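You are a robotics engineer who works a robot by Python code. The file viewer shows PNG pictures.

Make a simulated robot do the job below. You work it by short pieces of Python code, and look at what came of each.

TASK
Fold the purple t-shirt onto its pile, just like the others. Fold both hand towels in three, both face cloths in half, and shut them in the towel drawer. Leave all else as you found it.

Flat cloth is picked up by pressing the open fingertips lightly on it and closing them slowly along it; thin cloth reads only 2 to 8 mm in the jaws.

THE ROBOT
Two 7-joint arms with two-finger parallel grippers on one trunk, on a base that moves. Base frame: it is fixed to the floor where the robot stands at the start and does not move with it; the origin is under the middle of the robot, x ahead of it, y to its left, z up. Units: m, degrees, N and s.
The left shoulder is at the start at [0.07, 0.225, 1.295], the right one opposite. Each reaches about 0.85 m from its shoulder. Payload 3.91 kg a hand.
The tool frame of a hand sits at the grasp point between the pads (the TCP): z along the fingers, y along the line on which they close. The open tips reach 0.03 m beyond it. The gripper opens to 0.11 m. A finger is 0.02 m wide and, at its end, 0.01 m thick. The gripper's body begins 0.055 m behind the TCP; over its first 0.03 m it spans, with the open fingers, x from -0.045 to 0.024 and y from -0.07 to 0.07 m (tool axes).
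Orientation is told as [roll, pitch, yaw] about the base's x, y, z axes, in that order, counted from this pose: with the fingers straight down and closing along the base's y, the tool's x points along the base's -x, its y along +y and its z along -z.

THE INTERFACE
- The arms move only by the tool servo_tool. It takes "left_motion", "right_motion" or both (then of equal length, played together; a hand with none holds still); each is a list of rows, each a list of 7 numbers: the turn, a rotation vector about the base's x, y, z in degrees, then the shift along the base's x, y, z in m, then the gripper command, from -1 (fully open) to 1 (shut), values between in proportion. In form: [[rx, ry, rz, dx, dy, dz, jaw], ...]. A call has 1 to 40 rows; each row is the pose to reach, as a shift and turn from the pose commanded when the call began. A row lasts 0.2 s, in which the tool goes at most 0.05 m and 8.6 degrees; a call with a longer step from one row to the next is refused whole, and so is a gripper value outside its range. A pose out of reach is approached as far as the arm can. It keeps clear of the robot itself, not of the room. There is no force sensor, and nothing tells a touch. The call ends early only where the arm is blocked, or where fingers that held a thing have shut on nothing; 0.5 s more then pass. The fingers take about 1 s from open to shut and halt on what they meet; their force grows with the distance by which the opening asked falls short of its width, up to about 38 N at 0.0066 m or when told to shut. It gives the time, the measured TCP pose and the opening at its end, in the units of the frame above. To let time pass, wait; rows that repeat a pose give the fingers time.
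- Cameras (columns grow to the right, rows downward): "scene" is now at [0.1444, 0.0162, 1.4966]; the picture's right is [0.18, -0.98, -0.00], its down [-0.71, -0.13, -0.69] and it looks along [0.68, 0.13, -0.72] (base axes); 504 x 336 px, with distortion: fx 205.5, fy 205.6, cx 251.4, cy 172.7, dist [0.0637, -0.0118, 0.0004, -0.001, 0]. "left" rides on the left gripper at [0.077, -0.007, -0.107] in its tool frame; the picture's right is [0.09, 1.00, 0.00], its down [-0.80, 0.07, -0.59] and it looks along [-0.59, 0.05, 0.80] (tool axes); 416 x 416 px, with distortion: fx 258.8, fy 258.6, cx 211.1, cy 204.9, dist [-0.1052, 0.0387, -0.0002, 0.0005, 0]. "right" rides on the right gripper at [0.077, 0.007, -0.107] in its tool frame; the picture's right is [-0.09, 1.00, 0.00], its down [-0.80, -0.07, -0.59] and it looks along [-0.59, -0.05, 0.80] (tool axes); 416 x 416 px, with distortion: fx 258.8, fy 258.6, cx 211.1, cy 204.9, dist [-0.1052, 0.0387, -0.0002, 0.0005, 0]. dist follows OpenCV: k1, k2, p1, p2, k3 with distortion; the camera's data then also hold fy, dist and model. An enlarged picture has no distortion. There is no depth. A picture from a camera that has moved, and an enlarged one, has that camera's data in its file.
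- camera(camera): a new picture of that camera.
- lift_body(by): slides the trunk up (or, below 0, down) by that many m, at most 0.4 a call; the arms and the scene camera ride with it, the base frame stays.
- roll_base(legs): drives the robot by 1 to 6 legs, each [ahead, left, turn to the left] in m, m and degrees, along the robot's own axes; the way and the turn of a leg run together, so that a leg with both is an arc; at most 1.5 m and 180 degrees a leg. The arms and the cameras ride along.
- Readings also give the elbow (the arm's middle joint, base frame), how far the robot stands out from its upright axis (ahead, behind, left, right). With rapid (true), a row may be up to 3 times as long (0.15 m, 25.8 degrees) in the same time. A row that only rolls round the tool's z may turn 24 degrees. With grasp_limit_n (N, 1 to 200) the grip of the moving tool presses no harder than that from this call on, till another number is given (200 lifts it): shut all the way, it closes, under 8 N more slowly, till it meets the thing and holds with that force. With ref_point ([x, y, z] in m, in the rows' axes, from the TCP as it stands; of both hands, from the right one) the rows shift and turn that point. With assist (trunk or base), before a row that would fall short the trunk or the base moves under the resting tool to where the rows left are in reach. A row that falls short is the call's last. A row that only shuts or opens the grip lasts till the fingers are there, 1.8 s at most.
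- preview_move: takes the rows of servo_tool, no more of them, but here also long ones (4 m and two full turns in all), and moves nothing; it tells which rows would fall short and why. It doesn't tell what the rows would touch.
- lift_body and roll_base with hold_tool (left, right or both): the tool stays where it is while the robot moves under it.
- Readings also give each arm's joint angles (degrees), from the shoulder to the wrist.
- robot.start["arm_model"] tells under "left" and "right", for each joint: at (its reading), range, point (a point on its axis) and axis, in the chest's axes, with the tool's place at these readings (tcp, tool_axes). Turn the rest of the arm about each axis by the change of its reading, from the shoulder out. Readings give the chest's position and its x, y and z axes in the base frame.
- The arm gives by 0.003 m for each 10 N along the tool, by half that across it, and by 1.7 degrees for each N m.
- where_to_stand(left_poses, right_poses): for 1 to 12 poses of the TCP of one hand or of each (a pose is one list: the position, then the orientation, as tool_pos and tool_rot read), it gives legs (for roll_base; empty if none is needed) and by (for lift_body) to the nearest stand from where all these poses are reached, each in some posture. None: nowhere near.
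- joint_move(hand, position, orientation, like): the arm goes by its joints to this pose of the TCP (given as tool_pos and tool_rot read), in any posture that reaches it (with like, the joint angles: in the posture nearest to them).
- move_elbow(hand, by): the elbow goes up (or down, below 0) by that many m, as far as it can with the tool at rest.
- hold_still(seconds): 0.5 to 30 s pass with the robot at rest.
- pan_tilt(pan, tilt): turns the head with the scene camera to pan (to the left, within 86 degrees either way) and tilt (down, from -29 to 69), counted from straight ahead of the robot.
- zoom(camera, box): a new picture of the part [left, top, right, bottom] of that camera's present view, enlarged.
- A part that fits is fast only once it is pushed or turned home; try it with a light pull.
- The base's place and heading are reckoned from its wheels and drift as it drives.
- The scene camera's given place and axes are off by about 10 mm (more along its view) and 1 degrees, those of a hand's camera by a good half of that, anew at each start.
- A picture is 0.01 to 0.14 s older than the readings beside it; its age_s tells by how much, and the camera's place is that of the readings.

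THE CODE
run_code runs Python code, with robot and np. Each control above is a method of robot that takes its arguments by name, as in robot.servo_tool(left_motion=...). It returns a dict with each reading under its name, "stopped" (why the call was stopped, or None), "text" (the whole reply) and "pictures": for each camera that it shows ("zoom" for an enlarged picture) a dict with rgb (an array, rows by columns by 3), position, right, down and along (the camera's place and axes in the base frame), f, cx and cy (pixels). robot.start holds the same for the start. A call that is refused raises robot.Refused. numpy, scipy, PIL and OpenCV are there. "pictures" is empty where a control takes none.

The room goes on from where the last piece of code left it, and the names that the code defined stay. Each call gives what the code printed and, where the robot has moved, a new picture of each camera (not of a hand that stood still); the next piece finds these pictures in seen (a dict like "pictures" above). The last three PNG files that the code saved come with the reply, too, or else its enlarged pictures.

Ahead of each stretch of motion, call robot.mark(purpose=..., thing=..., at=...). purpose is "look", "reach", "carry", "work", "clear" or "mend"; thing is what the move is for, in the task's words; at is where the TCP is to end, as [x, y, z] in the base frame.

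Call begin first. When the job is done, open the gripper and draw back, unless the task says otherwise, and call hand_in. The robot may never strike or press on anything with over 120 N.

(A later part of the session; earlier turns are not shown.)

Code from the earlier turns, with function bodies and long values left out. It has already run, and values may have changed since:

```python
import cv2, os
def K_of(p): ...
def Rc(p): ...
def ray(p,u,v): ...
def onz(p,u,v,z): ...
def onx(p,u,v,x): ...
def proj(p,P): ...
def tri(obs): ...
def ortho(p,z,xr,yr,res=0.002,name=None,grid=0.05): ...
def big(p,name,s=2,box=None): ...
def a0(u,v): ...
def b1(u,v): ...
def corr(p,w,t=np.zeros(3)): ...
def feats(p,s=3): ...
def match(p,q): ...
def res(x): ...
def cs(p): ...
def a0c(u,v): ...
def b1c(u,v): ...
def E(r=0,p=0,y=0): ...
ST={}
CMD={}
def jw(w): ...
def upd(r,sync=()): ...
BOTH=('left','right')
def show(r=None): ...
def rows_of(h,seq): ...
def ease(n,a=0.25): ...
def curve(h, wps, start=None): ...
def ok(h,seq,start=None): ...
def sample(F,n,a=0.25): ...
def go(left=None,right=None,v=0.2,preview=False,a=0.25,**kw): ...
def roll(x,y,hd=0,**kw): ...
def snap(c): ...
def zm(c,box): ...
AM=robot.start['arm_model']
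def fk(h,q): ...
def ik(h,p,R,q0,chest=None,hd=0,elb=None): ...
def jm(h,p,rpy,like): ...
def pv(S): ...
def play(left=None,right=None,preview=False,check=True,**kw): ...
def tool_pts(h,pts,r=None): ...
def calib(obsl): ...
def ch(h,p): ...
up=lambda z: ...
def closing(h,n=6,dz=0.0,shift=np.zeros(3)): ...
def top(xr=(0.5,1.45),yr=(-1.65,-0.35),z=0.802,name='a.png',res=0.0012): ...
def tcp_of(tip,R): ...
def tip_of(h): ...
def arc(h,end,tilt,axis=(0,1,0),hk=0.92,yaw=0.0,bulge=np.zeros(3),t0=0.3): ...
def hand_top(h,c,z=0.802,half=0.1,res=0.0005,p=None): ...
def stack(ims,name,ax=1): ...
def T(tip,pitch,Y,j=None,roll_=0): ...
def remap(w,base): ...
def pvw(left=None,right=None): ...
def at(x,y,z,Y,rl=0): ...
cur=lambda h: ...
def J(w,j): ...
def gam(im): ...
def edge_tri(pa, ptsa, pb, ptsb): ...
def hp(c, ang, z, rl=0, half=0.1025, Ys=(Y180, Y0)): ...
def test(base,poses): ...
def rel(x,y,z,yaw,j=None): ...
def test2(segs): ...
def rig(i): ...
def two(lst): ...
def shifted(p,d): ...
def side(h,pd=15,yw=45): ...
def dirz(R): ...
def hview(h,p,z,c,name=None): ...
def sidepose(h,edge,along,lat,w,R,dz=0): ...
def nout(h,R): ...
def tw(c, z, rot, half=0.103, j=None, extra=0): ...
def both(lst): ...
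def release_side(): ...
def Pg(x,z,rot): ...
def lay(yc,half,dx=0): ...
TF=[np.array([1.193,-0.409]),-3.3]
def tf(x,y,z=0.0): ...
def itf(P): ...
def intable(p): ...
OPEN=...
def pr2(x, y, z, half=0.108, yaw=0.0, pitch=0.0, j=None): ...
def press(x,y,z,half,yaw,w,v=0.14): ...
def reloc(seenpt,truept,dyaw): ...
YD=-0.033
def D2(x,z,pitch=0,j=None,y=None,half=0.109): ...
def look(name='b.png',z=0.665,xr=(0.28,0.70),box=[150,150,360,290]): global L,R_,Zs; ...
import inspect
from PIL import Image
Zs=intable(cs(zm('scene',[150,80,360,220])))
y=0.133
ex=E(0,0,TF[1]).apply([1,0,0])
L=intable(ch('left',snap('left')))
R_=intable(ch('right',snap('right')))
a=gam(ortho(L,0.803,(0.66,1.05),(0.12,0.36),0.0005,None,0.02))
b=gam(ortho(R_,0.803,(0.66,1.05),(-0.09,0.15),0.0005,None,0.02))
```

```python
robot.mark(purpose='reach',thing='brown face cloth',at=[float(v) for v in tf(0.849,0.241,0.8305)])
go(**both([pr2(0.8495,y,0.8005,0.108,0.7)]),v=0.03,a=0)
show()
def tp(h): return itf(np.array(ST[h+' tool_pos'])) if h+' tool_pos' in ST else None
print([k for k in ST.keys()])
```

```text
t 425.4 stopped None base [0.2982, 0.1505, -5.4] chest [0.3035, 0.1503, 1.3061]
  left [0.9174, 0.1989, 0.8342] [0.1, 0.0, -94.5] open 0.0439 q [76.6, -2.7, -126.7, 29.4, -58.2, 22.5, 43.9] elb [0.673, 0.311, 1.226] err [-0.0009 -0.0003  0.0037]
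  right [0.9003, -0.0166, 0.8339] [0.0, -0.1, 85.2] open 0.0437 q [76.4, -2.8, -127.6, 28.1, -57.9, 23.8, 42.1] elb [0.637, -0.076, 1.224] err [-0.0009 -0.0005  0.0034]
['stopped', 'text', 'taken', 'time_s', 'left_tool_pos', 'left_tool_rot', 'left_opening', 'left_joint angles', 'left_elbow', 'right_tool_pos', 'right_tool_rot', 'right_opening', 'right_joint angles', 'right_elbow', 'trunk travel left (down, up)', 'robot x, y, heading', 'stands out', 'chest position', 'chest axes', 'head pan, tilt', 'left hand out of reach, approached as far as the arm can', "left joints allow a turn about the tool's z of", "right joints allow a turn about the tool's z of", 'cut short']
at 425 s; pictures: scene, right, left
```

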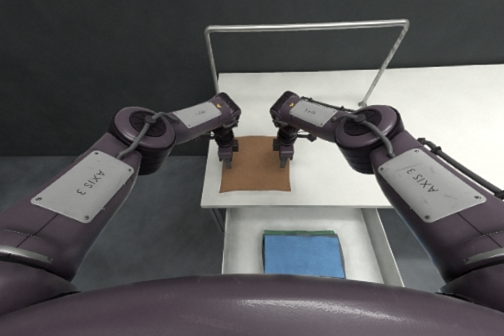

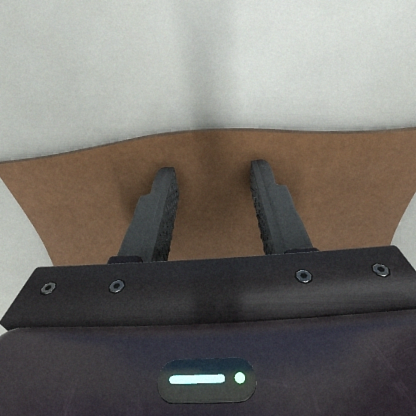

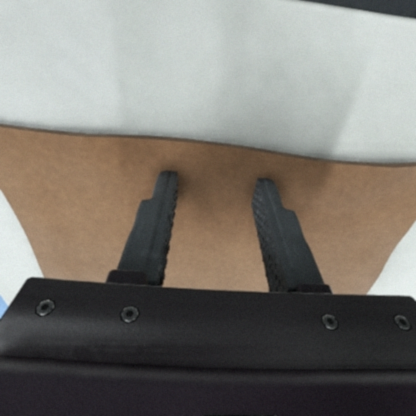

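```python
play(left=closing('left',7,0.0015,0.001*ex),right=closing('right',7,0.0015,0.0005*ex))
show()
```

```text
t 434.6 stopped None base [0.2982, 0.1505, -5.4] chest [0.3042, 0.1501, 1.3058]
  left [0.9187, 0.1981, 0.8342] [0.3, 0.1, -94.5] open 0.0044 q [76.6, -3.0, -126.7, 29.0, -58.3, 22.4, 43.8] elb [0.673, 0.31, 1.225] err [-0.0006 -0.001   0.0022]
  right [0.9014, -0.0165, 0.8341] [0.0, -0.2, 85.4] open 0.0064 q [76.4, -3.0, -127.8, 27.7, -57.9, 24.2, 41.8] elb [0.637, -0.075, 1.224] err [-0.0003 -0.0003  0.0021]
at 435 s; pictures: scene, right, left
```

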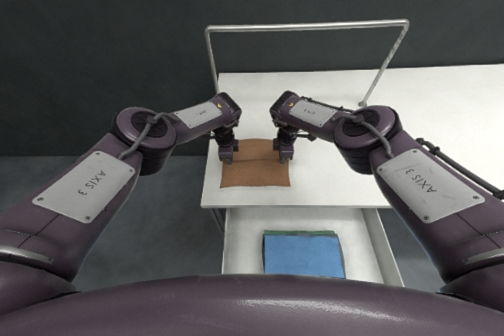

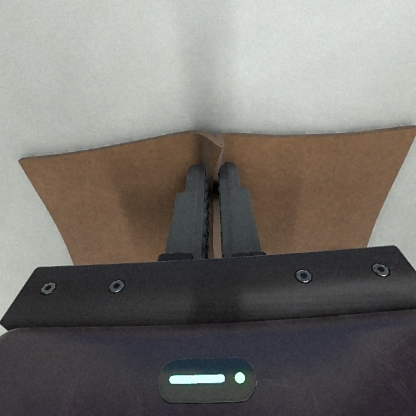

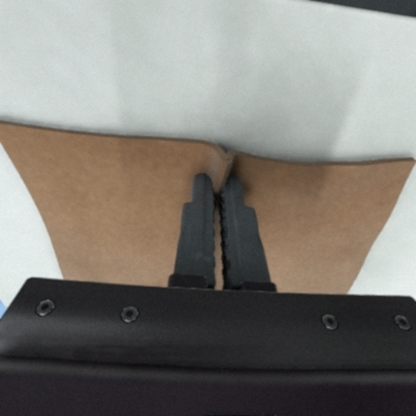

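```python
robot.mark(purpose='work',thing='brown face cloth',at=[float(v) for v in tf(0.62,0.242,0.985)])
go(**both([pr2(0.835,y,0.87,0.109,0.5,-3),pr2(0.78,y,0.945,0.109,0,-5),pr2(0.62,y,0.955,0.109,0,0)]),v=0.12)
show()
Zs=zm('scene',[170,110,340,230]); Image.fromarray(Zs['rgb']).save('a.png')
```

```text
t 437.9 stopped None base [0.2982, 0.1505, -5.4] chest [0.3038, 0.1498, 1.3058]
  left [0.6877, 0.2216, 0.9869] [0.1, -0.2, -95.3] open 0.0043 q [100.8, 33.1, -112.9, 119.0, -70.6, -0.5, 84.0] elb [0.66, 0.492, 1.347] err [-0.0035  0.0005  0.0019]
  right [0.6682, 0.0033, 0.9876] [-0.4, -0.3, 84.8] open 0.0042 q [101.5, 34.2, -113.7, 119.6, -70.1, -0.7, 83.3] elb [0.587, -0.256, 1.35] err [-0.0031 -0.0007  0.0026]
at 438 s; pictures: scene, right, left, a.png
```

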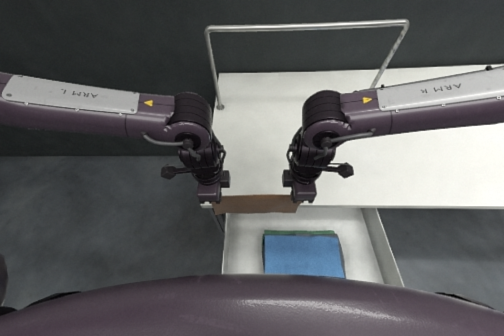

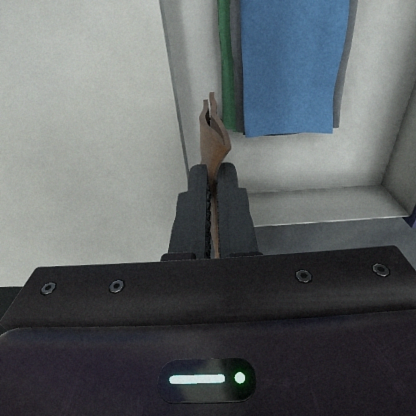

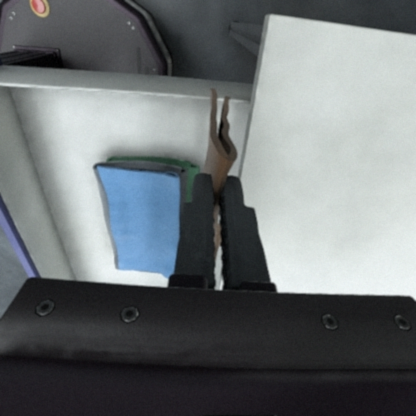

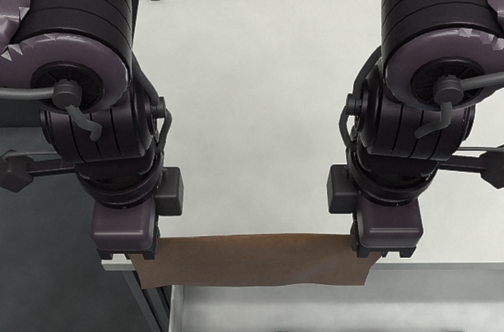

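```python
L0=intable(ch('left',snap('left')));R0=intable(ch('right',snap('right')))
robot.mark(purpose='carry',thing='brown face cloth',at=[float(v) for v in tf(0.556,YD+0.109,0.75)])
b=tf(0.12,-0.035); roll(b[0],b[1],-5.3); show()
look(z=0.71)
Image.fromarray(np.hstack([gam(cv2.resize(L0['rgb'],None,fx=1.6,fy=1.6)),gam(cv2.resize(R0['rgb'],None,fx=1.6,fy=1.6))])).save('c.png')
```

```text
t 440.4 stopped None base [0.1719, -0.0067, -5.2] chest [0.1735, -0.0062, 1.3058]
  left [0.558, 0.065, 0.9864] [0.1, -0.1, -95.4] open 0.0043 q [100.7, 32.9, -113.0, 118.7, -70.6, -0.5, 83.9] elb [0.531, 0.336, 1.347] err [0. 0. 0.]
  right [0.5388, -0.1528, 0.9862] [-0.1, -0.1, 84.7] open 0.0042 q [101.3, 33.8, -113.7, 119.0, -70.2, -0.3, 83.1] elb [0.458, -0.41, 1.349] err [0. 0. 0.]
at 441 s; pictures: scene, right, left, b.png, a.png, c.png
```

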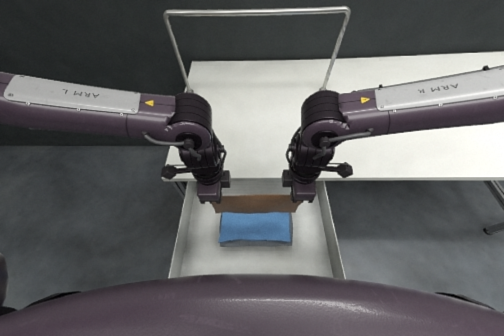

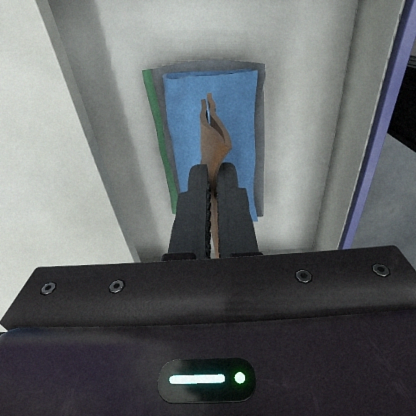

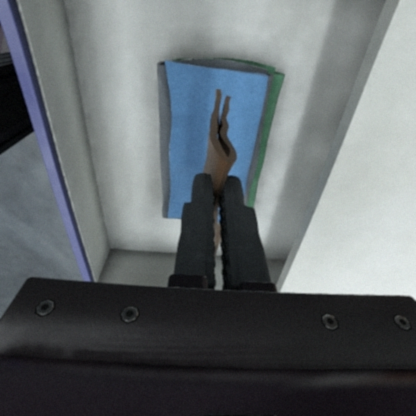

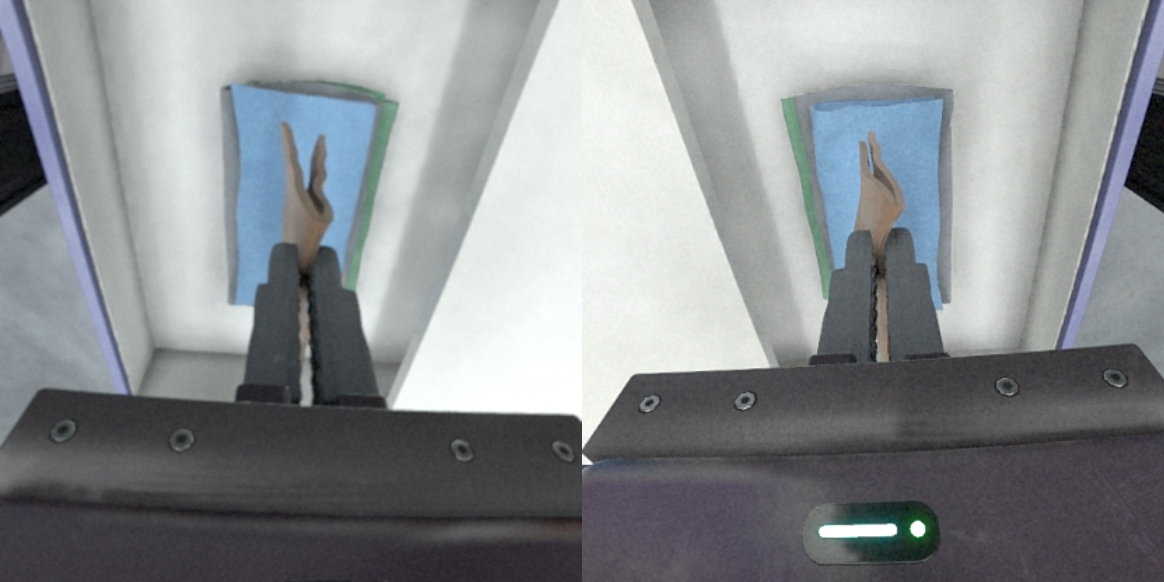

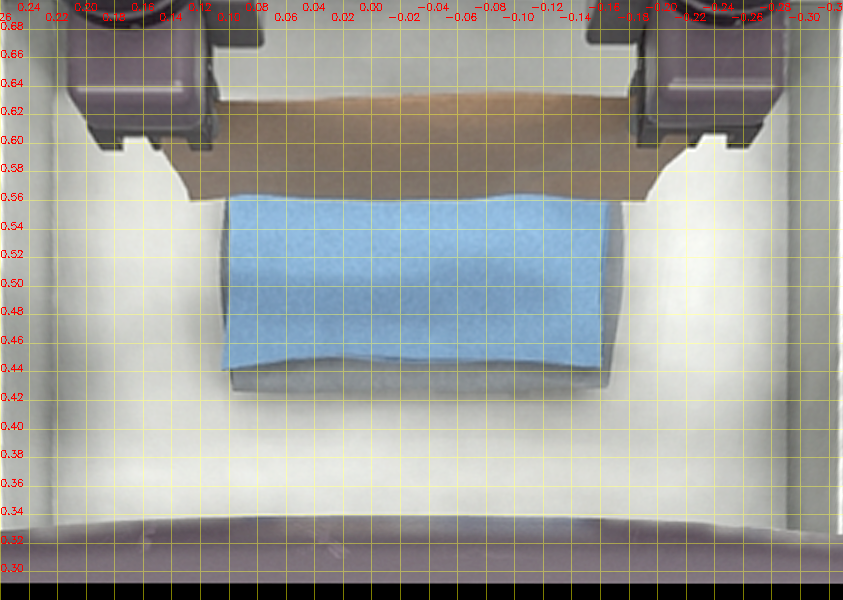

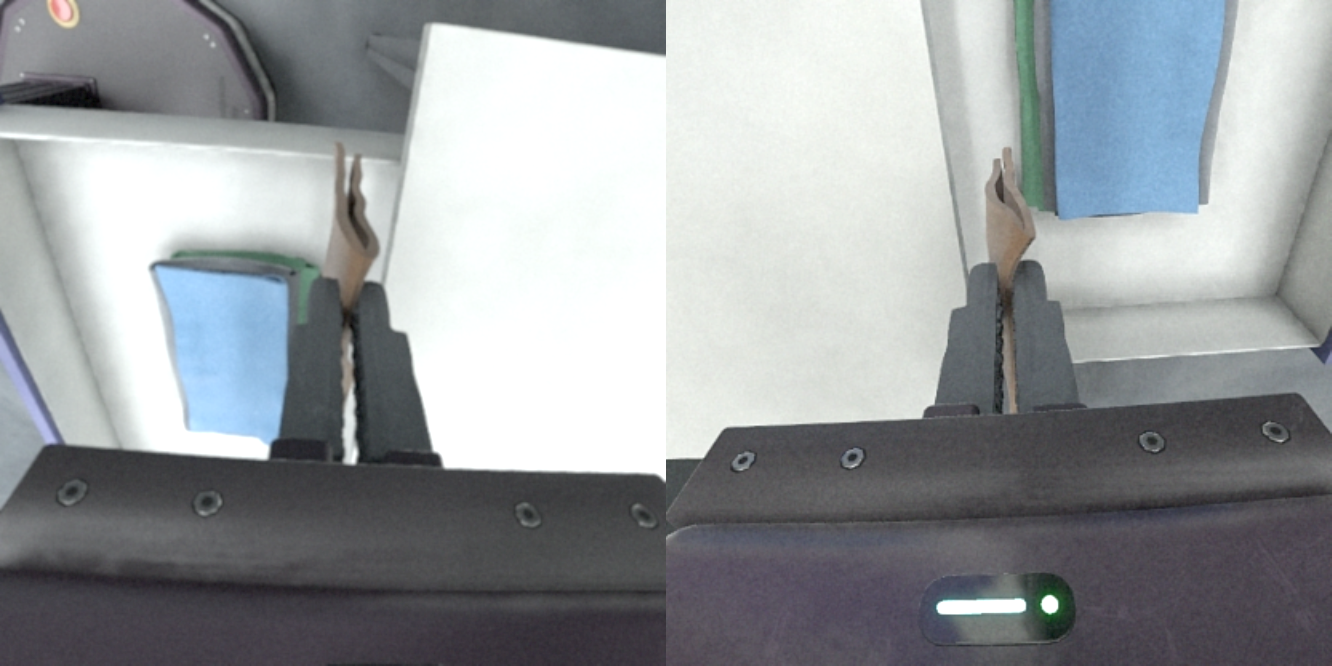

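```python
def t2(a):
    try: return tri(a)
    except Exception as e: return tri(*a)
try:
    print('near left',tri([(L0,(155/1.6,265/1.6)),(L,(231/1.4,86/1.4)),(R_,(360/1.4,308/1.4))]))
except Exception as e: print(e)
```

```text
not enough values to unpack (expected 3, got 2)
at 441 s; pictures: none, as the robot has not moved
```

```python
print('near left',tri([(L0,155/1.6,265/1.6),(L,231/1.4,86/1.4),(R_,360/1.4,308/1.4)]))
print('near right',tri([(R0,532/1.6,212/1.6),(R_,360/1.4,99/1.4)]))
print('far right',tri([(R0,393/1.6,218/1.6),(R_,230/1.4,108/1.4)]))
print('far left',tri([(L0,287/1.6,282/1.6),(L,375/1.4,104/1.4)]))
for z in (0.70,0.71,0.72):
    print(z,onz(L,231/1.4,86/1.4,z),onz(L,375/1.4,104/1.4,z),onz(R_,360/1.4,99/1.4,z),onz(R_,230/1.4,108/1.4,z))
for h in BOTH: print(h,itf(np.array(ST[h+'_tool_pos'])))
```

```text
near left (array([0.4384, 0.1055, 0.7037]), [0.000896952987280771, 0.0009943680813598273, 0.000684064185582033])
near right (array([ 0.5687, -0.155 ,  1.1426]), [0.09985325481993364, 0.09985325481993368])
far right (array([ 0.5537, -0.1595,  1.1513]), [0.09684290349781013, 0.09684290349781031])
far left (array([0.5763, 0.1016, 0.7092]), [0.0013564405607146895, 0.0013564405607148554])
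0.7 [0.4379 0.104  0.7   ] [0.5772 0.101  0.7   ] [ 0.4401 -0.1607  0.7   ] [ 0.5702 -0.1639  0.7   ]
0.71 [0.4393 0.1054 0.71  ] [0.5749 0.1025 0.71  ] [ 0.4416 -0.1623  0.71  ] [ 0.5683 -0.1654  0.71  ]
0.72 [0.4407 0.1067 0.72  ] [0.5727 0.1039 0.72  ] [ 0.443  -0.1639  0.72  ] [ 0.5665 -0.1669  0.72  ]
left [0.5016 0.0744 0.9864]
right [ 0.5024 -0.1442  0.9862]
at 441 s; pictures: none, as the robot has not moved
```

```python
dx=-0.006; dz=0.009; yb=-0.031
robot.mark(purpose='carry',thing='brown face cloth',at=[float(v) for v in tf(0.55,yb+0.109,0.751)])
W=[(0.44,0.895,0),(0.412,0.85,2),(0.43,0.818,4),(0.48,0.783,6),(0.528,0.742,8),(0.556,0.712,8)]
go(**both([D2(x+dx,z+dz,p,y=yb) for x,z,p in W]),v=0.08)
show()
look(z=0.715)
```

```text
t 445.8 stopped None base [0.1719, -0.0066, -5.2] chest [0.1746, -0.0053, 1.3059]
  left [0.6107, 0.0641, 0.7508] [-7.8, -0.3, -95.4] open 0.0043 q [72.7, 15.1, -124.7, 70.3, -51.6, 2.8, 59.0] elb [0.541, 0.249, 1.208] err [0.0001 0.0003 0.0001]
  right [0.5907, -0.1525, 0.7507] [7.7, -0.2, 84.8] open 0.0042 q [72.9, 14.7, -125.1, 70.4, -51.4, 2.8, 59.5] elb [0.489, -0.321, 1.208] err [ 0.      0.0008 -0.    ]
at 446 s; pictures: scene, right, left, b.png, a.png
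```

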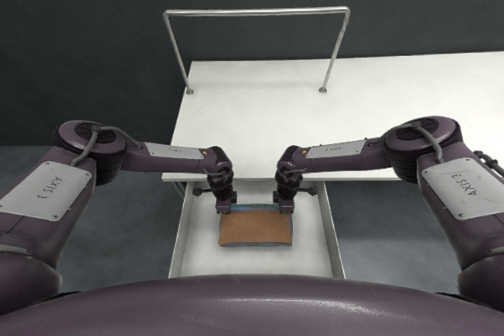

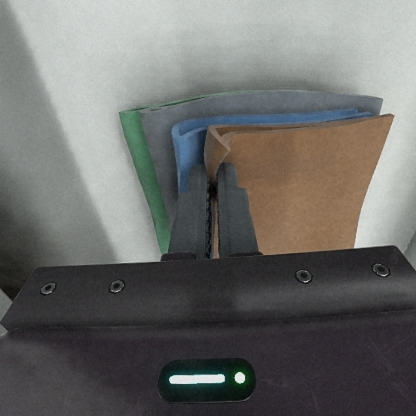

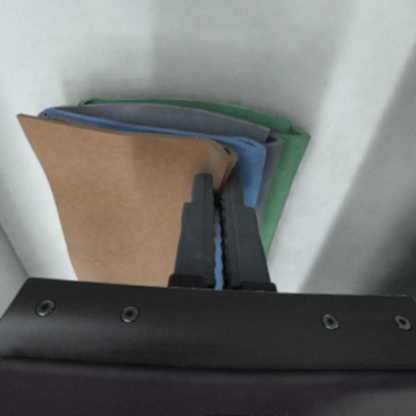

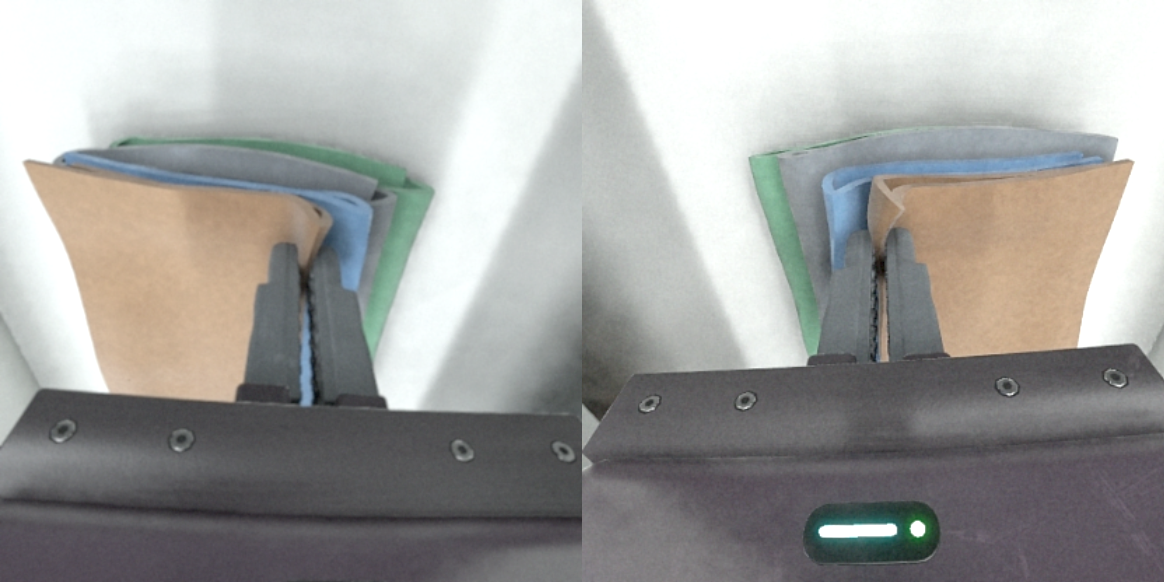

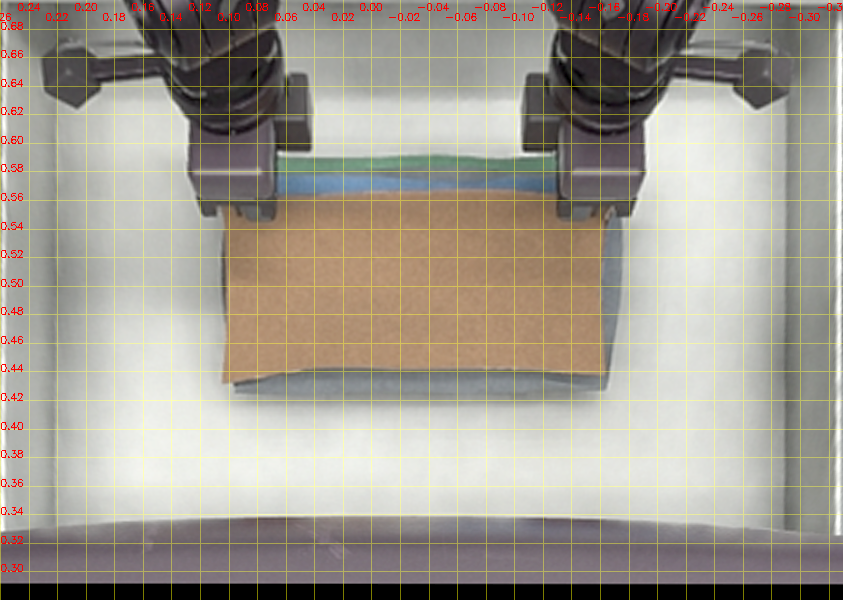

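```python
robot.mark(purpose='clear',thing='brown face cloth',at=[float(v) for v in tf(0.55,yb+0.109,0.895)])
go(**both([D2(0.558,0.715+dz,2,jw(0.04),y=yb),D2(0.564,0.735+dz,0,y=yb),D2(0.55,0.865,0,jw(0.045),y=yb)]),v=0.08)
show()
look(z=0.715)
```

```text
t 449.5 stopped None base [0.172, -0.0066, -5.2] chest [0.1748, -0.0055, 1.3058]
  left [0.6083, 0.0635, 0.8941] [-0.2, 0.1, -95.4] open 0.0442 q [88.3, 27.9, -116.1, 99.6, -63.7, -6.0, 70.6] elb [0.543, 0.311, 1.289] err [ 0.0018 -0.0007 -0.0009]
  right [0.5889, -0.1522, 0.8941] [-0.1, -0.1, 84.9] open 0.0441 q [88.0, 28.1, -115.8, 99.7, -63.6, -6.4, 70.4] elb [0.478, -0.385, 1.288] err [ 0.0024  0.0007 -0.0009]
at 450 s; pictures: scene, right, left, b.png, a.png
```

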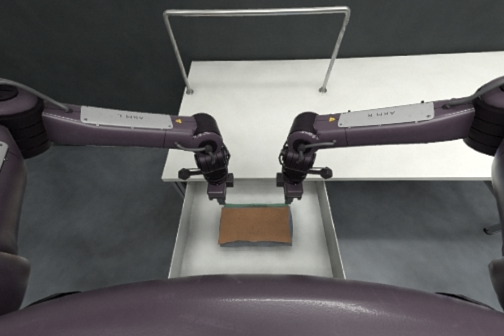

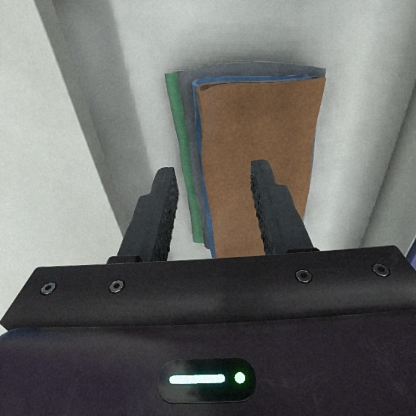

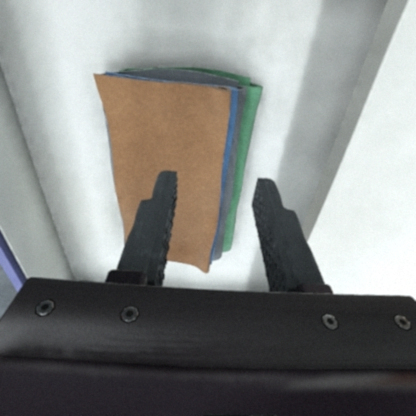

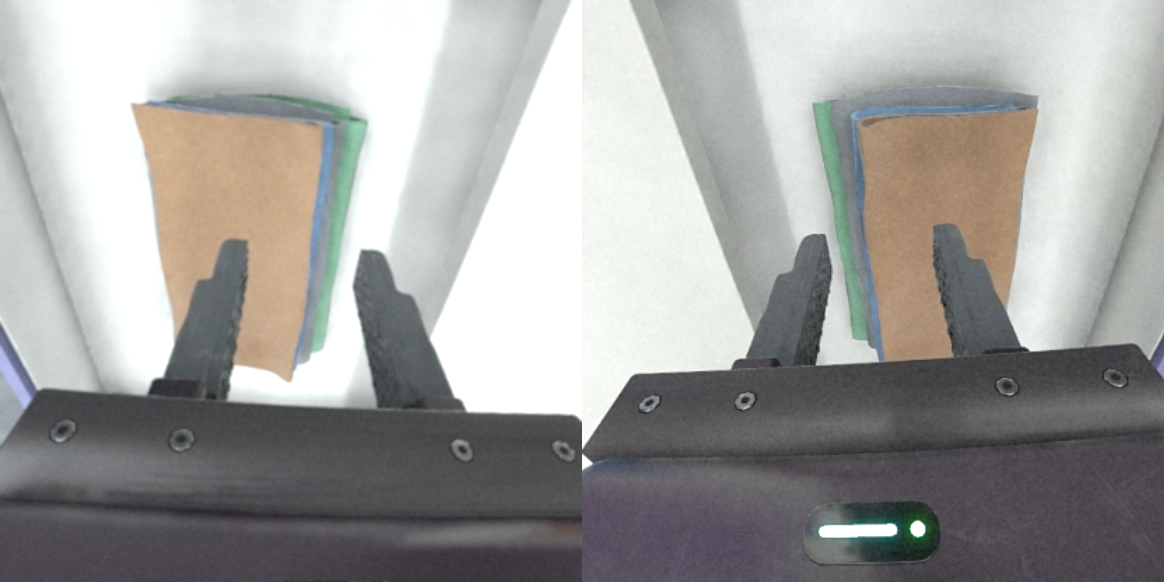

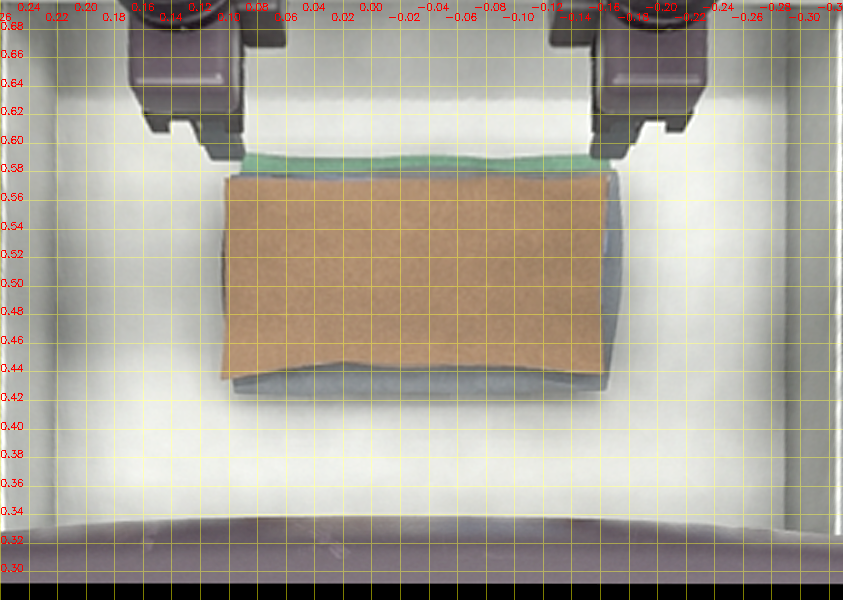

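```python
print('far right',tri([(L,290/1.4,380/1.4),(R_,(862-582)/1.4,120/1.4)]))
Zs2=Zs
for z in (0.71,0.72,0.73): print(z,onz(L,131/1.4,104/1.4,z),onz(R_,(1037-582)/1.4,109/1.4,z))
YAW=TF[1]; RH=E(0,0,YAW)*E(0,-50,0)*E(0,0,-90); dH=dirz(RH)
print(dH, OPEN)
print(ST['trunk travel left (down, up)'],ST['stands out'])
def pose(p,R):
    return [float(v) for v in p]+[float(v) for v in rpy(R)]
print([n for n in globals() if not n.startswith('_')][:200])
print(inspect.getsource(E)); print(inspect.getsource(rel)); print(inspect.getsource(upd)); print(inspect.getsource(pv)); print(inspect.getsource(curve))
```

```text
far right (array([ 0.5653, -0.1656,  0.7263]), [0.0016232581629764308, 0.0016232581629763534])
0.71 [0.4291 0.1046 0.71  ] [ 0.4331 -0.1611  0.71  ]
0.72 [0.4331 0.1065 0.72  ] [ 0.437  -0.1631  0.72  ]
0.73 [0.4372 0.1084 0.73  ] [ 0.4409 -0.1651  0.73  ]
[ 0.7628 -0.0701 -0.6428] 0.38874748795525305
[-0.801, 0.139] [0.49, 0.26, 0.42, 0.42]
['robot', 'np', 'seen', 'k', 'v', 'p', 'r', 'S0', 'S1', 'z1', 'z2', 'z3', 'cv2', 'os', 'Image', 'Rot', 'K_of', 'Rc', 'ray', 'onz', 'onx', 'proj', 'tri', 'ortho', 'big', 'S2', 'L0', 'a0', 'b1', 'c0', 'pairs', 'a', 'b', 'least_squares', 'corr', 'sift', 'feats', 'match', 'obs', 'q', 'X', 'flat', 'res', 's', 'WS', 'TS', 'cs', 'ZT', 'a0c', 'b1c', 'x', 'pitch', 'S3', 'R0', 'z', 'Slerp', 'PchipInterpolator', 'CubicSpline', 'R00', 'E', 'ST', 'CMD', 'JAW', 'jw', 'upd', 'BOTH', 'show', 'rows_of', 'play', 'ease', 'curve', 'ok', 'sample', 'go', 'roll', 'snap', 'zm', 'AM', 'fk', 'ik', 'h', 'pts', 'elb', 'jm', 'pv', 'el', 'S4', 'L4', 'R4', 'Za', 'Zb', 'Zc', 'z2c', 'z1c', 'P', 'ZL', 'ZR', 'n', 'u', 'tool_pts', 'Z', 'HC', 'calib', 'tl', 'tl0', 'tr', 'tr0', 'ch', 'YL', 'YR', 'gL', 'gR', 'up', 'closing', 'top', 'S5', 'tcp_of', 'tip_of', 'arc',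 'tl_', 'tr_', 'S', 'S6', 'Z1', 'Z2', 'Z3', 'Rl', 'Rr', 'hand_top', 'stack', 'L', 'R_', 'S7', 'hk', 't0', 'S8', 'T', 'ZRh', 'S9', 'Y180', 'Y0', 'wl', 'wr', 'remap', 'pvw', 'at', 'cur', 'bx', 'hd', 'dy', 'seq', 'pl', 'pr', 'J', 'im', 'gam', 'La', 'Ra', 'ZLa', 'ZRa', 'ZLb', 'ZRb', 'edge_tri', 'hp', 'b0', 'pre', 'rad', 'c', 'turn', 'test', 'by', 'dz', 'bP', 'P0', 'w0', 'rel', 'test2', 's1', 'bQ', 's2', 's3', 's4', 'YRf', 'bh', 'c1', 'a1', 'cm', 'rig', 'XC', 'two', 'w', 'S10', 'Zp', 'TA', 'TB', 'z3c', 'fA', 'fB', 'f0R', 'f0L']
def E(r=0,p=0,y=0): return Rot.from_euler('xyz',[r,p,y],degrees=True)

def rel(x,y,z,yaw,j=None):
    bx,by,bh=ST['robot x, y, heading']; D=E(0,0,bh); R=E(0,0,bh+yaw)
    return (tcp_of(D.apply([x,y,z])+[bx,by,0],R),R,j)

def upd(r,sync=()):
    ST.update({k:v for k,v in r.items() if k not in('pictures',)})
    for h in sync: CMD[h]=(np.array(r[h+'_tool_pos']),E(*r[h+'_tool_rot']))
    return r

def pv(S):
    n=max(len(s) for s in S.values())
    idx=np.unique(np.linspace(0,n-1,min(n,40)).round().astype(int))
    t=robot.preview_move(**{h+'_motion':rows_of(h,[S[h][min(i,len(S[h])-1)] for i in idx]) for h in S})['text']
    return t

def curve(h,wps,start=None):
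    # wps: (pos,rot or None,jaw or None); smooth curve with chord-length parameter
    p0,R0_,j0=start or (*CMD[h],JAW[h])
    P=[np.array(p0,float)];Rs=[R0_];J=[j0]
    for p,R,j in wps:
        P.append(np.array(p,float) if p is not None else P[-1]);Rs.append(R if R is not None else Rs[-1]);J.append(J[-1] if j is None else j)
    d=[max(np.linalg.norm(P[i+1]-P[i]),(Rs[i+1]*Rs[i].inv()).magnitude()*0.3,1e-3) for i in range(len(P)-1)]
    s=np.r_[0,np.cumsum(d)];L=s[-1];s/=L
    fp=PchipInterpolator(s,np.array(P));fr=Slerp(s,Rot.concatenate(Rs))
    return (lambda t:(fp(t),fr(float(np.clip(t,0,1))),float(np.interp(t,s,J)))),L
at 450 s; pictures: none, as the robot has not moved
```

```python
bar=tf(0.6315-OPEN,-0.034,0.697); gH=bar-0.010*dH
robot.mark(purpose='reach',thing='towel drawer',at=[float(v) for v in gH])
b=tf(0.0,-0.2); roll(b[0],b[1],-5.25); show()
Zs=intable(cs(zm('scene',[110,170,320,310])))
Image.fromarray(gam(ortho(Zs,0.697,(0.16,0.50),(-0.36,0.30),0.0007,None,0.02))).save('a.png')
RM=E(0,0,YAW)*E(0,-30,0)*E(0,0,-90)
W=[(tf(0.30,-0.055,0.875),E(0,0,YAW)*E(0,-18,0)*E(0,0,-90),None),(tf(0.205,-0.036,0.82),E(0,0,YAW)*E(0,-40,0)*E(0,0,-90),None),(gH-0.055*dH,RH,jw(0.034)),(gH,RH,None),(gH+0.2*ex,RH,None),(gH+OPEN*ex,RH,None)]
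go(left=W,preview=True)
```

```text
t 451.8 stopped None base [0.0322, -0.1578, -5.5] chest [0.0364, -0.1574, 1.3058]
  left [0.4713, -0.0898, 0.8939] [0.1, 0.0, -95.4] open 0.0442 q [88.2, 28.0, -116.1, 99.6, -63.4, -6.2, 70.6] elb [0.406, 0.159, 1.289] err [0. 0. 0.]
  right [0.4506, -0.3053, 0.894] [0.0, 0.0, 84.7] open 0.0441 q [88.0, 27.8, -115.8, 99.4, -63.8, -6.2, 70.4] elb [0.339, -0.537, 1.288] err [0. 0. 0.]
left hand would fall short: row 12, 13, 14, 15, 16, 17, 18, 19, 20, 21, 22, 23, 24 (row 12: joint 3, 5 at its end (1 is at the shoulder); short by 0.034 m and 0.0 degrees; another posture of the arm reaches the last pose; with assist the robot looks for a place from which the rows are in reach)
at 452 s; pictures: scene, right, left, a.png
```

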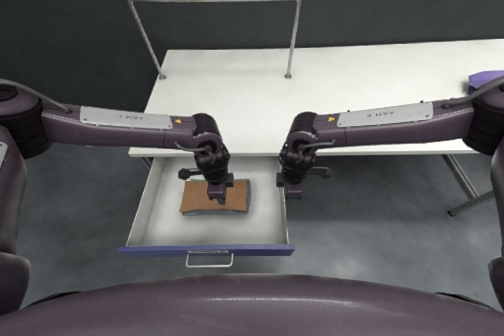

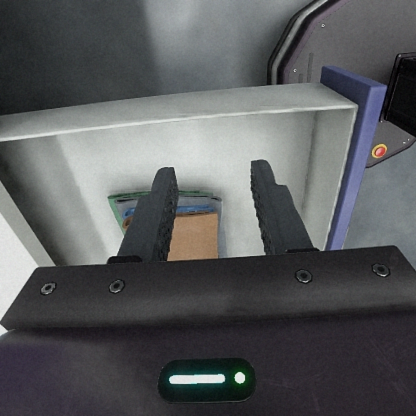

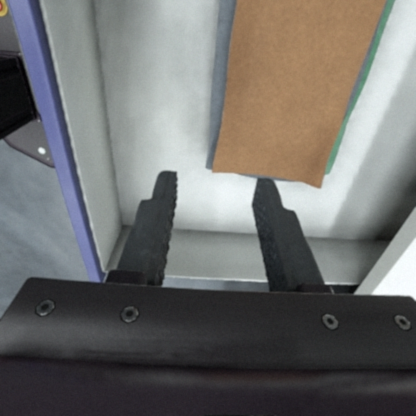

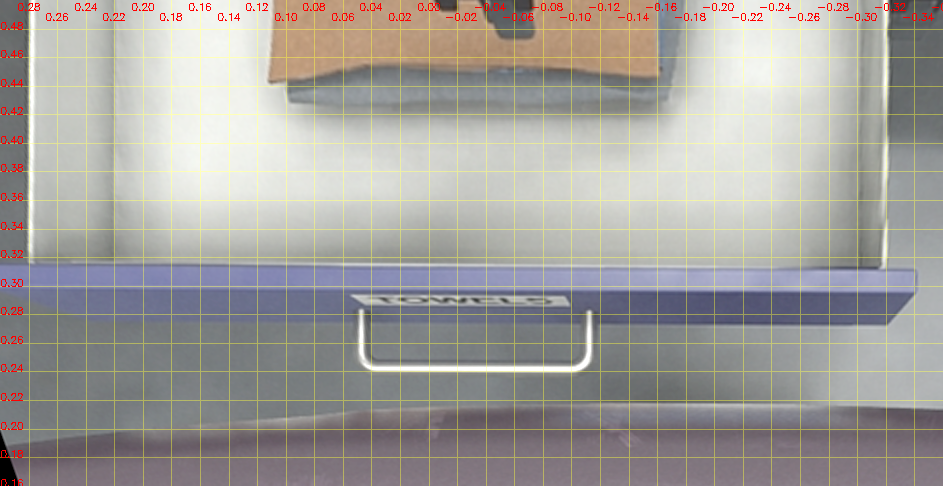

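```python
print([ (j['range']) for j in AM['left']['joints']] if 'joints' in AM['left'] else AM['left'])
def RP(p,yw=-90,yy=0): return E(0,0,YAW+yy)*E(0,p,0)*E(0,0,yw)
for p in (-35,-40,-50,-60):
  for yw in (-90,):
    R=RP(p,yw); d=dirz(R); g=bar-0.01*d
    W=[(tf(0.30,-0.055,0.875),RP(p*0.4,yw),None),(tf(0.205,-0.036,0.82),RP(p*0.8,yw),None),(g-0.055*d,R,jw(0.034)),(g,R,None),(g+0.2*ex,R,None),(g+OPEN*ex,R,None)]
    print(p,yw,end=' '); go(left=W,preview=True)
```

```text
{'at': [-4.44, 1.07, -13.22, 101.1, 0.06, -96.35, 13.19], 'range': [[-66.0, 170.0], [-23.0, 147.0], [-147.0, 147.0], [2.0, 144.0], [-84.0, 84.0], [-115.0, 115.0], [-172.0, 172.0]], 'point': [[0.0659, 0.1555, 0.0003], [0.0659, 0.2255, 0.0003], [0.0592, 0.2271, -0.0894], [0.063, 0.2264, -0.3003], [0.3408, 0.1609, -0.2869], [0.4133, 0.1439, -0.2781], [0.4136, 0.1439, -0.3331]], 'axis': [[0.0, -1.0, 0.0004], [0.9972, 0.0, -0.0743], [0.0743, -0.0182, 0.9971], [-0.2294, -0.9733, -0.0007], [-0.114, 0.0261, 0.9931], [-0.2284, -0.9736, -0.0006], [-0.0063, 0.0009, 1.0]], 'slides': [False, False, False, False, False, False, False], 'tcp': [0.4145, 0.1437, -0.4681], 'tool_axes': [[-1.0, 0.0003, -0.0063], [0.0003, 1.0, -0.0009], [0.0063, -0.0009, -1.0]]}
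-35 -90 every row is in reach
-40 -90 left hand would fall short: row 11, 12, 13, 14, 15, 16, 17, 18, 19, 20, 21, 22, 23, 24 (row 11: joint 3, 5 at its end (1 is at the shoulder); short by 0.044 m and 2.0 degrees; another posture of the arm reaches the last pose; with assist the robot looks for a place from which the rows are in reach)
-50 -90 left hand would fall short: row 12, 13, 14, 15, 16, 17, 18, 19, 20, 21, 22, 23, 24 (row 12: joint 3, 5 at its end (1 is at the shoulder); short by 0.035 m and 0.0 degrees; another posture of the arm reaches the last pose; with assist the robot looks for a place from which the rows are in reach)
-60 -90 left hand would fall short: row 13, 14, 15, 16, 17, 18, 19, 20, 21, 22, 23, 24 (row 13: joint 3, 5 at its end (1 is at the shoulder); short by 0.037 m and 0.0 degrees; another posture of the arm reaches the last pose; with assist the robot looks for a place from which the rows are in reach)
at 452 s; pictures: scene
```

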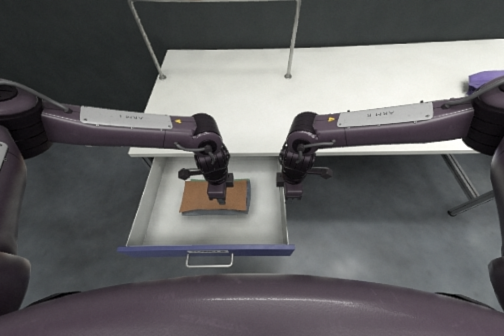

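```python
hd=ST['robot x, y, heading'][2]
q_now=np.array(ST['left_joint angles'])
R=RP(-50); d=dirz(R); g=bar-0.01*d
for name,p in (('pre',g-0.06*d+up(0.02)),('g',g),('mid',g+0.2*ex),('end',g+OPEN*ex)):
    for q0 in ([10,35,-50,100,-20,-50,80],[40,40,-80,100,-40,-30,80]):
        q,e,el_=ik('left',p,R,np.array(q0,float),hd=hd); print(name,q.round(0),round(e,2),itf(el_))
# previews with pitch changing along the push
for p0,p1 in ((-35,-50),(-38,-50),(-32,-50)):
    Ra_,Rb_,Rm_=RP(p0),RP(p1),RP((p0+p1)/2)
    W=[(tf(0.30,-0.055,0.875),RP(p0*0.4),None),(tf(0.215,-0.036,0.82),RP(p0*0.8),None),(bar-0.065*dirz(Ra_),Ra_,jw(0.034)),(bar-0.01*dirz(Ra_),Ra_,None),(bar-0.01*dirz(Rm_)+0.2*ex,Rm_,None),(bar-0.01*dirz(Rb_)+OPEN*ex,Rb_,None)]
    print(p0,p1,end=' '); go(left=W,preview=True)
```

```text
pre [-22.  41. -79. 100.  70. -18. -58.] 0.01 [-0.0144  0.2109  1.0808]
pre [  46.   14. -147.  102.  -61. -106.  117.] 0.01 [0.2681 0.092  1.089 ]
g [ -7.  36. -88.  85.  65. -24. -44.] 0.01 [0.0398 0.1909 1.0536]
g [   4.   36. -105.   84.   72.  -33.  -38.] 0.01 [0.0852 0.189  1.0512]
mid [  35.   34. -113.   77.   39.  -44.   -8.] 0.01 [0.2119 0.1802 1.0878]
mid [  57.   22. -147.   79.   26.  -57.   31.] 0.01 [0.2983 0.1309 1.1391]
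end [  47.   15. -110.   40.    9.  -26.   16.] 0.01 [0.2794 0.089  1.0991]
end [  53.   12. -129.   40.    5.  -29.   36.] 0.01 [0.3008 0.0753 1.1195]
-35 -50 left hand would fall short: row 8, 9, 10, 11, 12, 13, 14, 15, 16 (row 8: joint 3 at its end (1 is at the shoulder); short by 0.006 m and 1.0 degrees; another posture of the arm reaches the last pose; with assist the robot looks for a place from which the rows are in reach)
-38 -50 left hand would fall short: row 8, 9, 10, 11, 12, 13, 14, 15, 16, 17, 18, 19, 20, 21 (row 8: joint 3 at its end (1 is at the shoulder); short by 0.011 m and 1.0 degrees; another posture of the arm reaches the last pose; with assist the robot looks for a place from which the rows are in reach)
-32 -50 every row is in reach
at 452 s; pictures: scene
```

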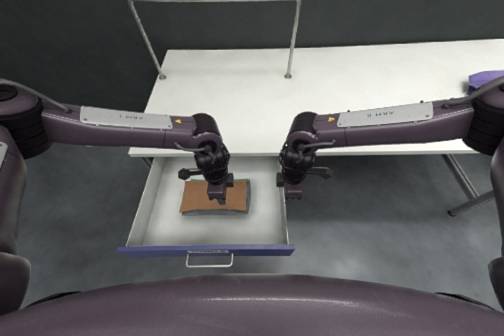

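```python
def RQ(p,r): return E(0,0,YAW)*E(0,p,0)*E(r,0,0)*E(0,0,-90)
for p in (-42,-46,-50):
  for r in (-15,-25,-35):
    R=RQ(p,r); d=dirz(R); g=bar-0.01*d
    W=[(tf(0.30,-0.04,0.875),RQ(p*0.4,r*0.6),None),(tf(0.21,-0.01,0.815),RQ(p*0.8,r),None),(g-0.055*d,R,jw(0.032)),(g,R,None),(g+0.2*ex,R,None),(g+OPEN*ex,R,None)]
    print(p,r,end=' '); go(left=W,preview=True)
```

```text
-42 -15 every row is in reach
-42 -25 every row is in reach
-42 -35 left hand would fall short: row 23, 24 (row 23: the arm is stretched; short by 0.004 m and 0.0 degrees; the last pose is in reach with the trunk moved by -0.1 m; with assist the robot looks for a place from which the rows are in reach)
-46 -15 every row is in reach
-46 -25 every row is in reach
-46 -35 left hand would fall short: row 23, 24 (row 23: the arm is stretched; short by 0.006 m and 0.0 degrees; the last pose is in reach with the trunk moved by -0.1 m; with assist the robot looks for a place from which the rows are in reach)
-50 -15 every row is in reach
-50 -25 every row is in reach
-50 -35 left hand would fall short: row 24, 25 (row 24: the arm is stretched; short by 0.008 m and 0.0 degrees; the last pose is in reach with the trunk moved by -0.1 m; with assist the robot looks for a place from which the rows are in reach)
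at 452 s; pictures: scene
```

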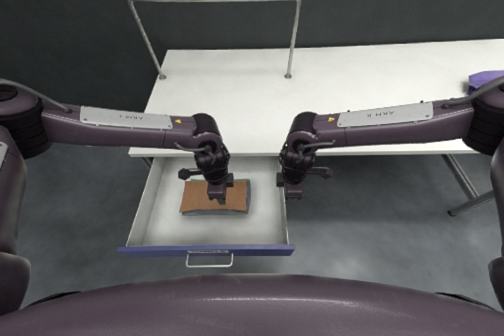

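```python
p,r=-50,-20
RH=RQ(p,r); dH=dirz(RH); bar=tf(0.242,-0.033,0.697); gH=bar-0.01*dH
W=[(tf(0.30,-0.04,0.875),RQ(p*0.4,r*0.6),None),(tf(0.205,-0.012,0.815),RQ(p*0.8,r),None),(gH-0.05*dH,RH,jw(0.032))]
go(left=W+[(gH,RH,None),(gH+0.2*ex,RH,None),(gH+(OPEN+0.005)*ex,RH,None)],preview=True)
robot.mark(purpose='reach',thing='towel drawer',at=[float(v) for v in gH])
go(left=W,v=0.16); show()
Lw=ch('left',snap('left'))
im=gam(cv2.resize(Lw['rgb'],None,fx=2,fy=2)).copy()
P=np.array([tf(0.242,yy,0.697) for yy in np.linspace(-0.10,0.035,10)])
for u,v in proj(Lw,P): cv2.circle(im,(int(u*2+.5),int(v*2+.5)),2,(255,0,0),-1)
Image.fromarray(im).save('a.png')
```

```text
every row is in reach
t 454.6 stopped None base [0.0323, -0.1578, -5.5] chest [0.0347, -0.1558, 1.305]
  left [0.2486, 0.0066, 0.7336] [51.7, -12.8, -111.0] open 0.0332 q [14.1, 49.5, -122.1, 93.0, 67.4, -14.7, -25.9] elb [0.183, 0.273, 1.101] err [0.0001 0.0004 0.0004]
  right [0.4507, -0.3042, 0.8941] [0.0, 0.1, 84.7] open 0.0441 q [88.0, 27.7, -115.8, 99.1, -63.8, -5.9, 70.2] elb [0.34, -0.536, 1.287] err [0.0001 0.0011 0.0001]
at 455 s; pictures: scene, left, a.png
```

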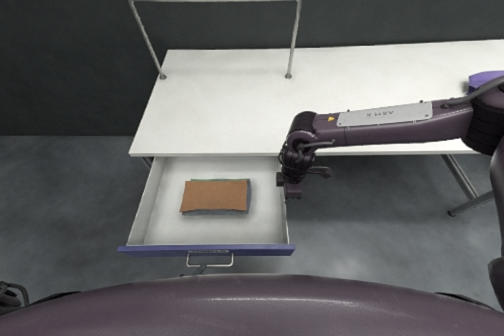

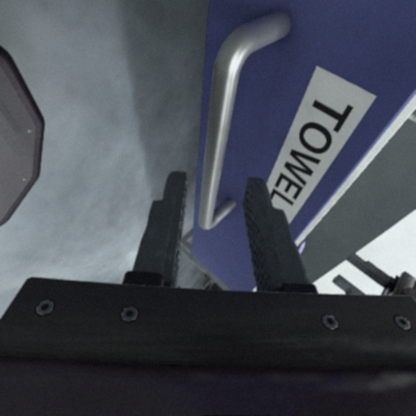

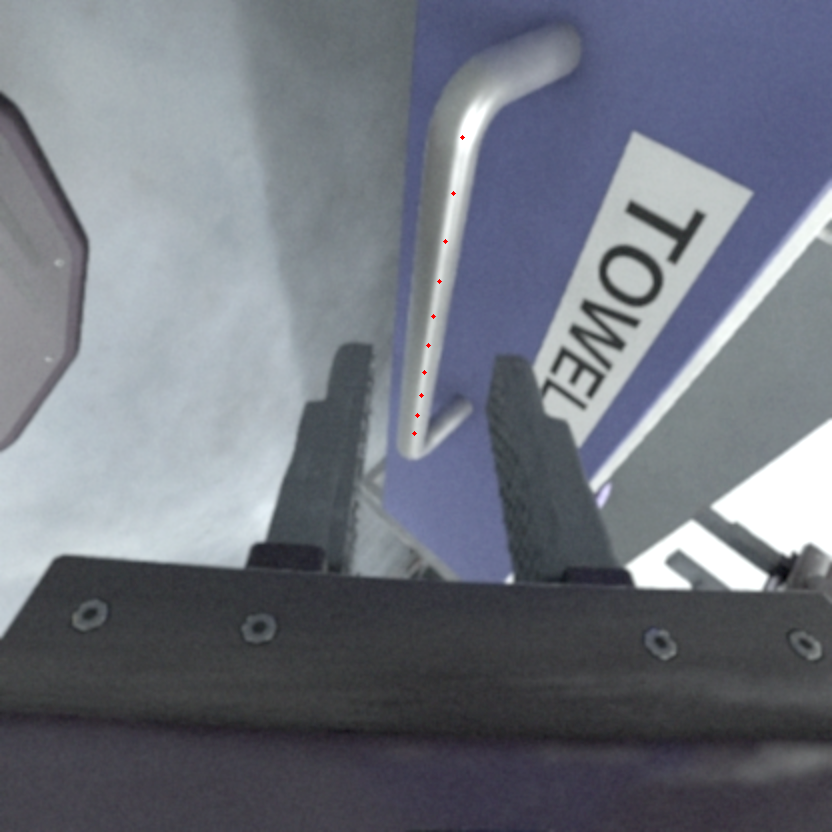

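```python
gH=gH-0.001*up(1)
go(left=[(gH,RH,None)],v=0.07)
play(left=[(gH,RH,jw(0.016)),(gH,RH,1.0)],grasp_limit_n=25)
show()
if 0.007<ST['left_opening']<0.016:
    robot.mark(purpose='work',thing='towel drawer',at=[float(v) for v in gH+OPEN*ex])
    go(left=[(gH+(OPEN-0.015)*ex,RH,None)],v=0.09); show()
    Zs=zm('scene',[110,110,320,250]); Image.fromarray(Zs['rgb']).resize((1008,672)).save('a.png')
```

```text
t 457.6 stopped None base [0.0324, -0.1578, -5.5] chest [0.0352, -0.1557, 1.305]
  left [0.2828, -0.013, 0.7016] [52.0, -12.8, -111.1] open 0.0119 q [15.1, 44.1, -118.2, 84.8, 61.7, -15.8, -21.0] elb [0.191, 0.251, 1.083] err [ 0.      0.0011 -0.0004]
  right [0.4508, -0.304, 0.8941] [0.0, 0.1, 84.7] open 0.0441 q [88.0, 27.7, -115.8, 99.1, -63.8, -6.0, 70.2] elb [0.34, -0.536, 1.287] err [0.0002 0.0013 0.0001]
t 462.1 stopped None base [0.0323, -0.1578, -5.5] chest [0.0363, -0.1564, 1.3058]
  left [0.6546, -0.0486, 0.7019] [51.8, -13.1, -111.0] open 0.0119 q [41.6, 22.8, -100.5, 40.7, 15.2, 0.8, 5.5] elb [0.317, 0.141, 1.091] err [-0.0003 -0.0003 -0.0001]
  right [0.4505, -0.3044, 0.8941] [0.0, 0.1, 84.7] open 0.0441 q [88.0, 27.8, -115.8, 99.3, -63.8, -6.2, 70.4] elb [0.34, -0.537, 1.288] err [-0.0001  0.0009  0.0001]
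at 462 s; pictures: scene, left, a.png
```

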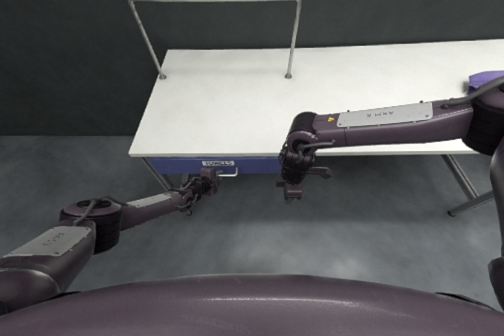

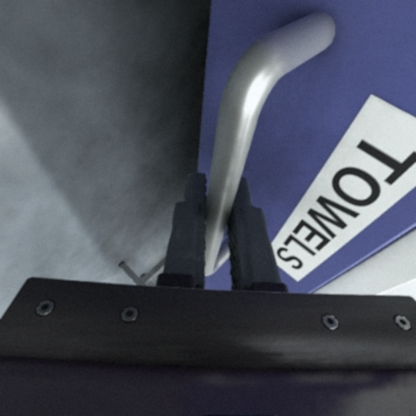

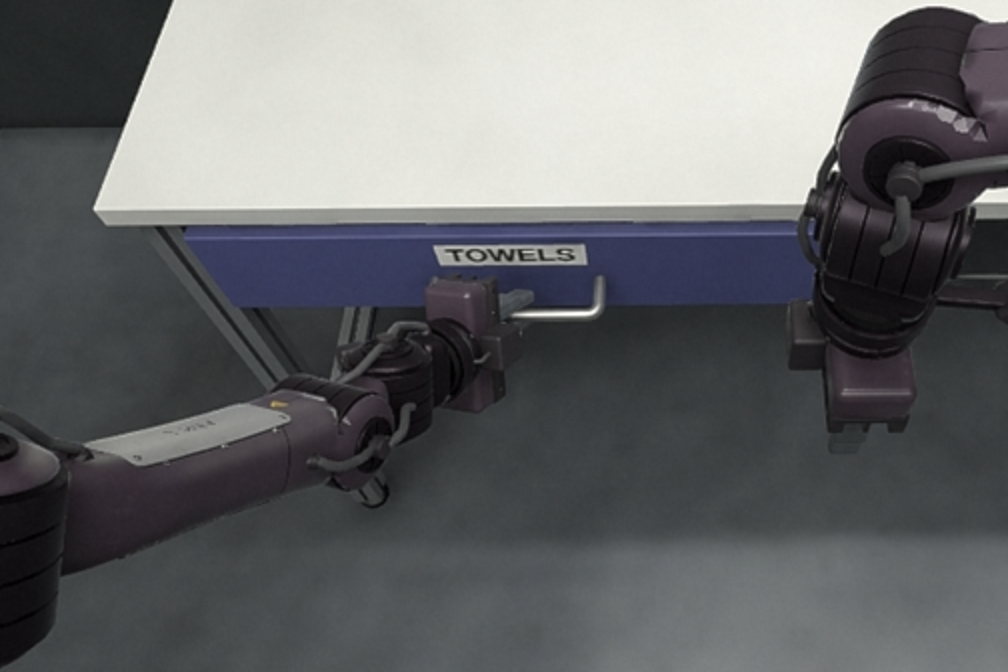

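```python
go(left=[(gH+(OPEN+0.004)*ex,RH,None)],v=0.02,a=0); show()
print((np.array(ST['left_tool_pos'])-gH)@ex, OPEN)
```

```text
t 463.4 stopped None base [0.0322, -0.1578, -5.5] chest [0.0344, -0.1563, 1.3059]
  left [0.6703, -0.0501, 0.7019] [51.7, -13.0, -111.0] open 0.0119 q [41.9, 18.7, -99.6, 33.2, 13.7, 4.3, 6.2] elb [0.32, 0.12, 1.088] err [-0.0036 -0.     -0.0001]
  right [0.4495, -0.3043, 0.8946] [0.0, 0.1, 84.8] open 0.0441 q [88.0, 27.8, -115.8, 99.3, -63.8, -6.1, 70.3] elb [0.34, -0.536, 1.288] err [-0.0011  0.001   0.0006]
0.38919609444852127 0.38874748795525305
at 463 s; pictures: scene, left
```

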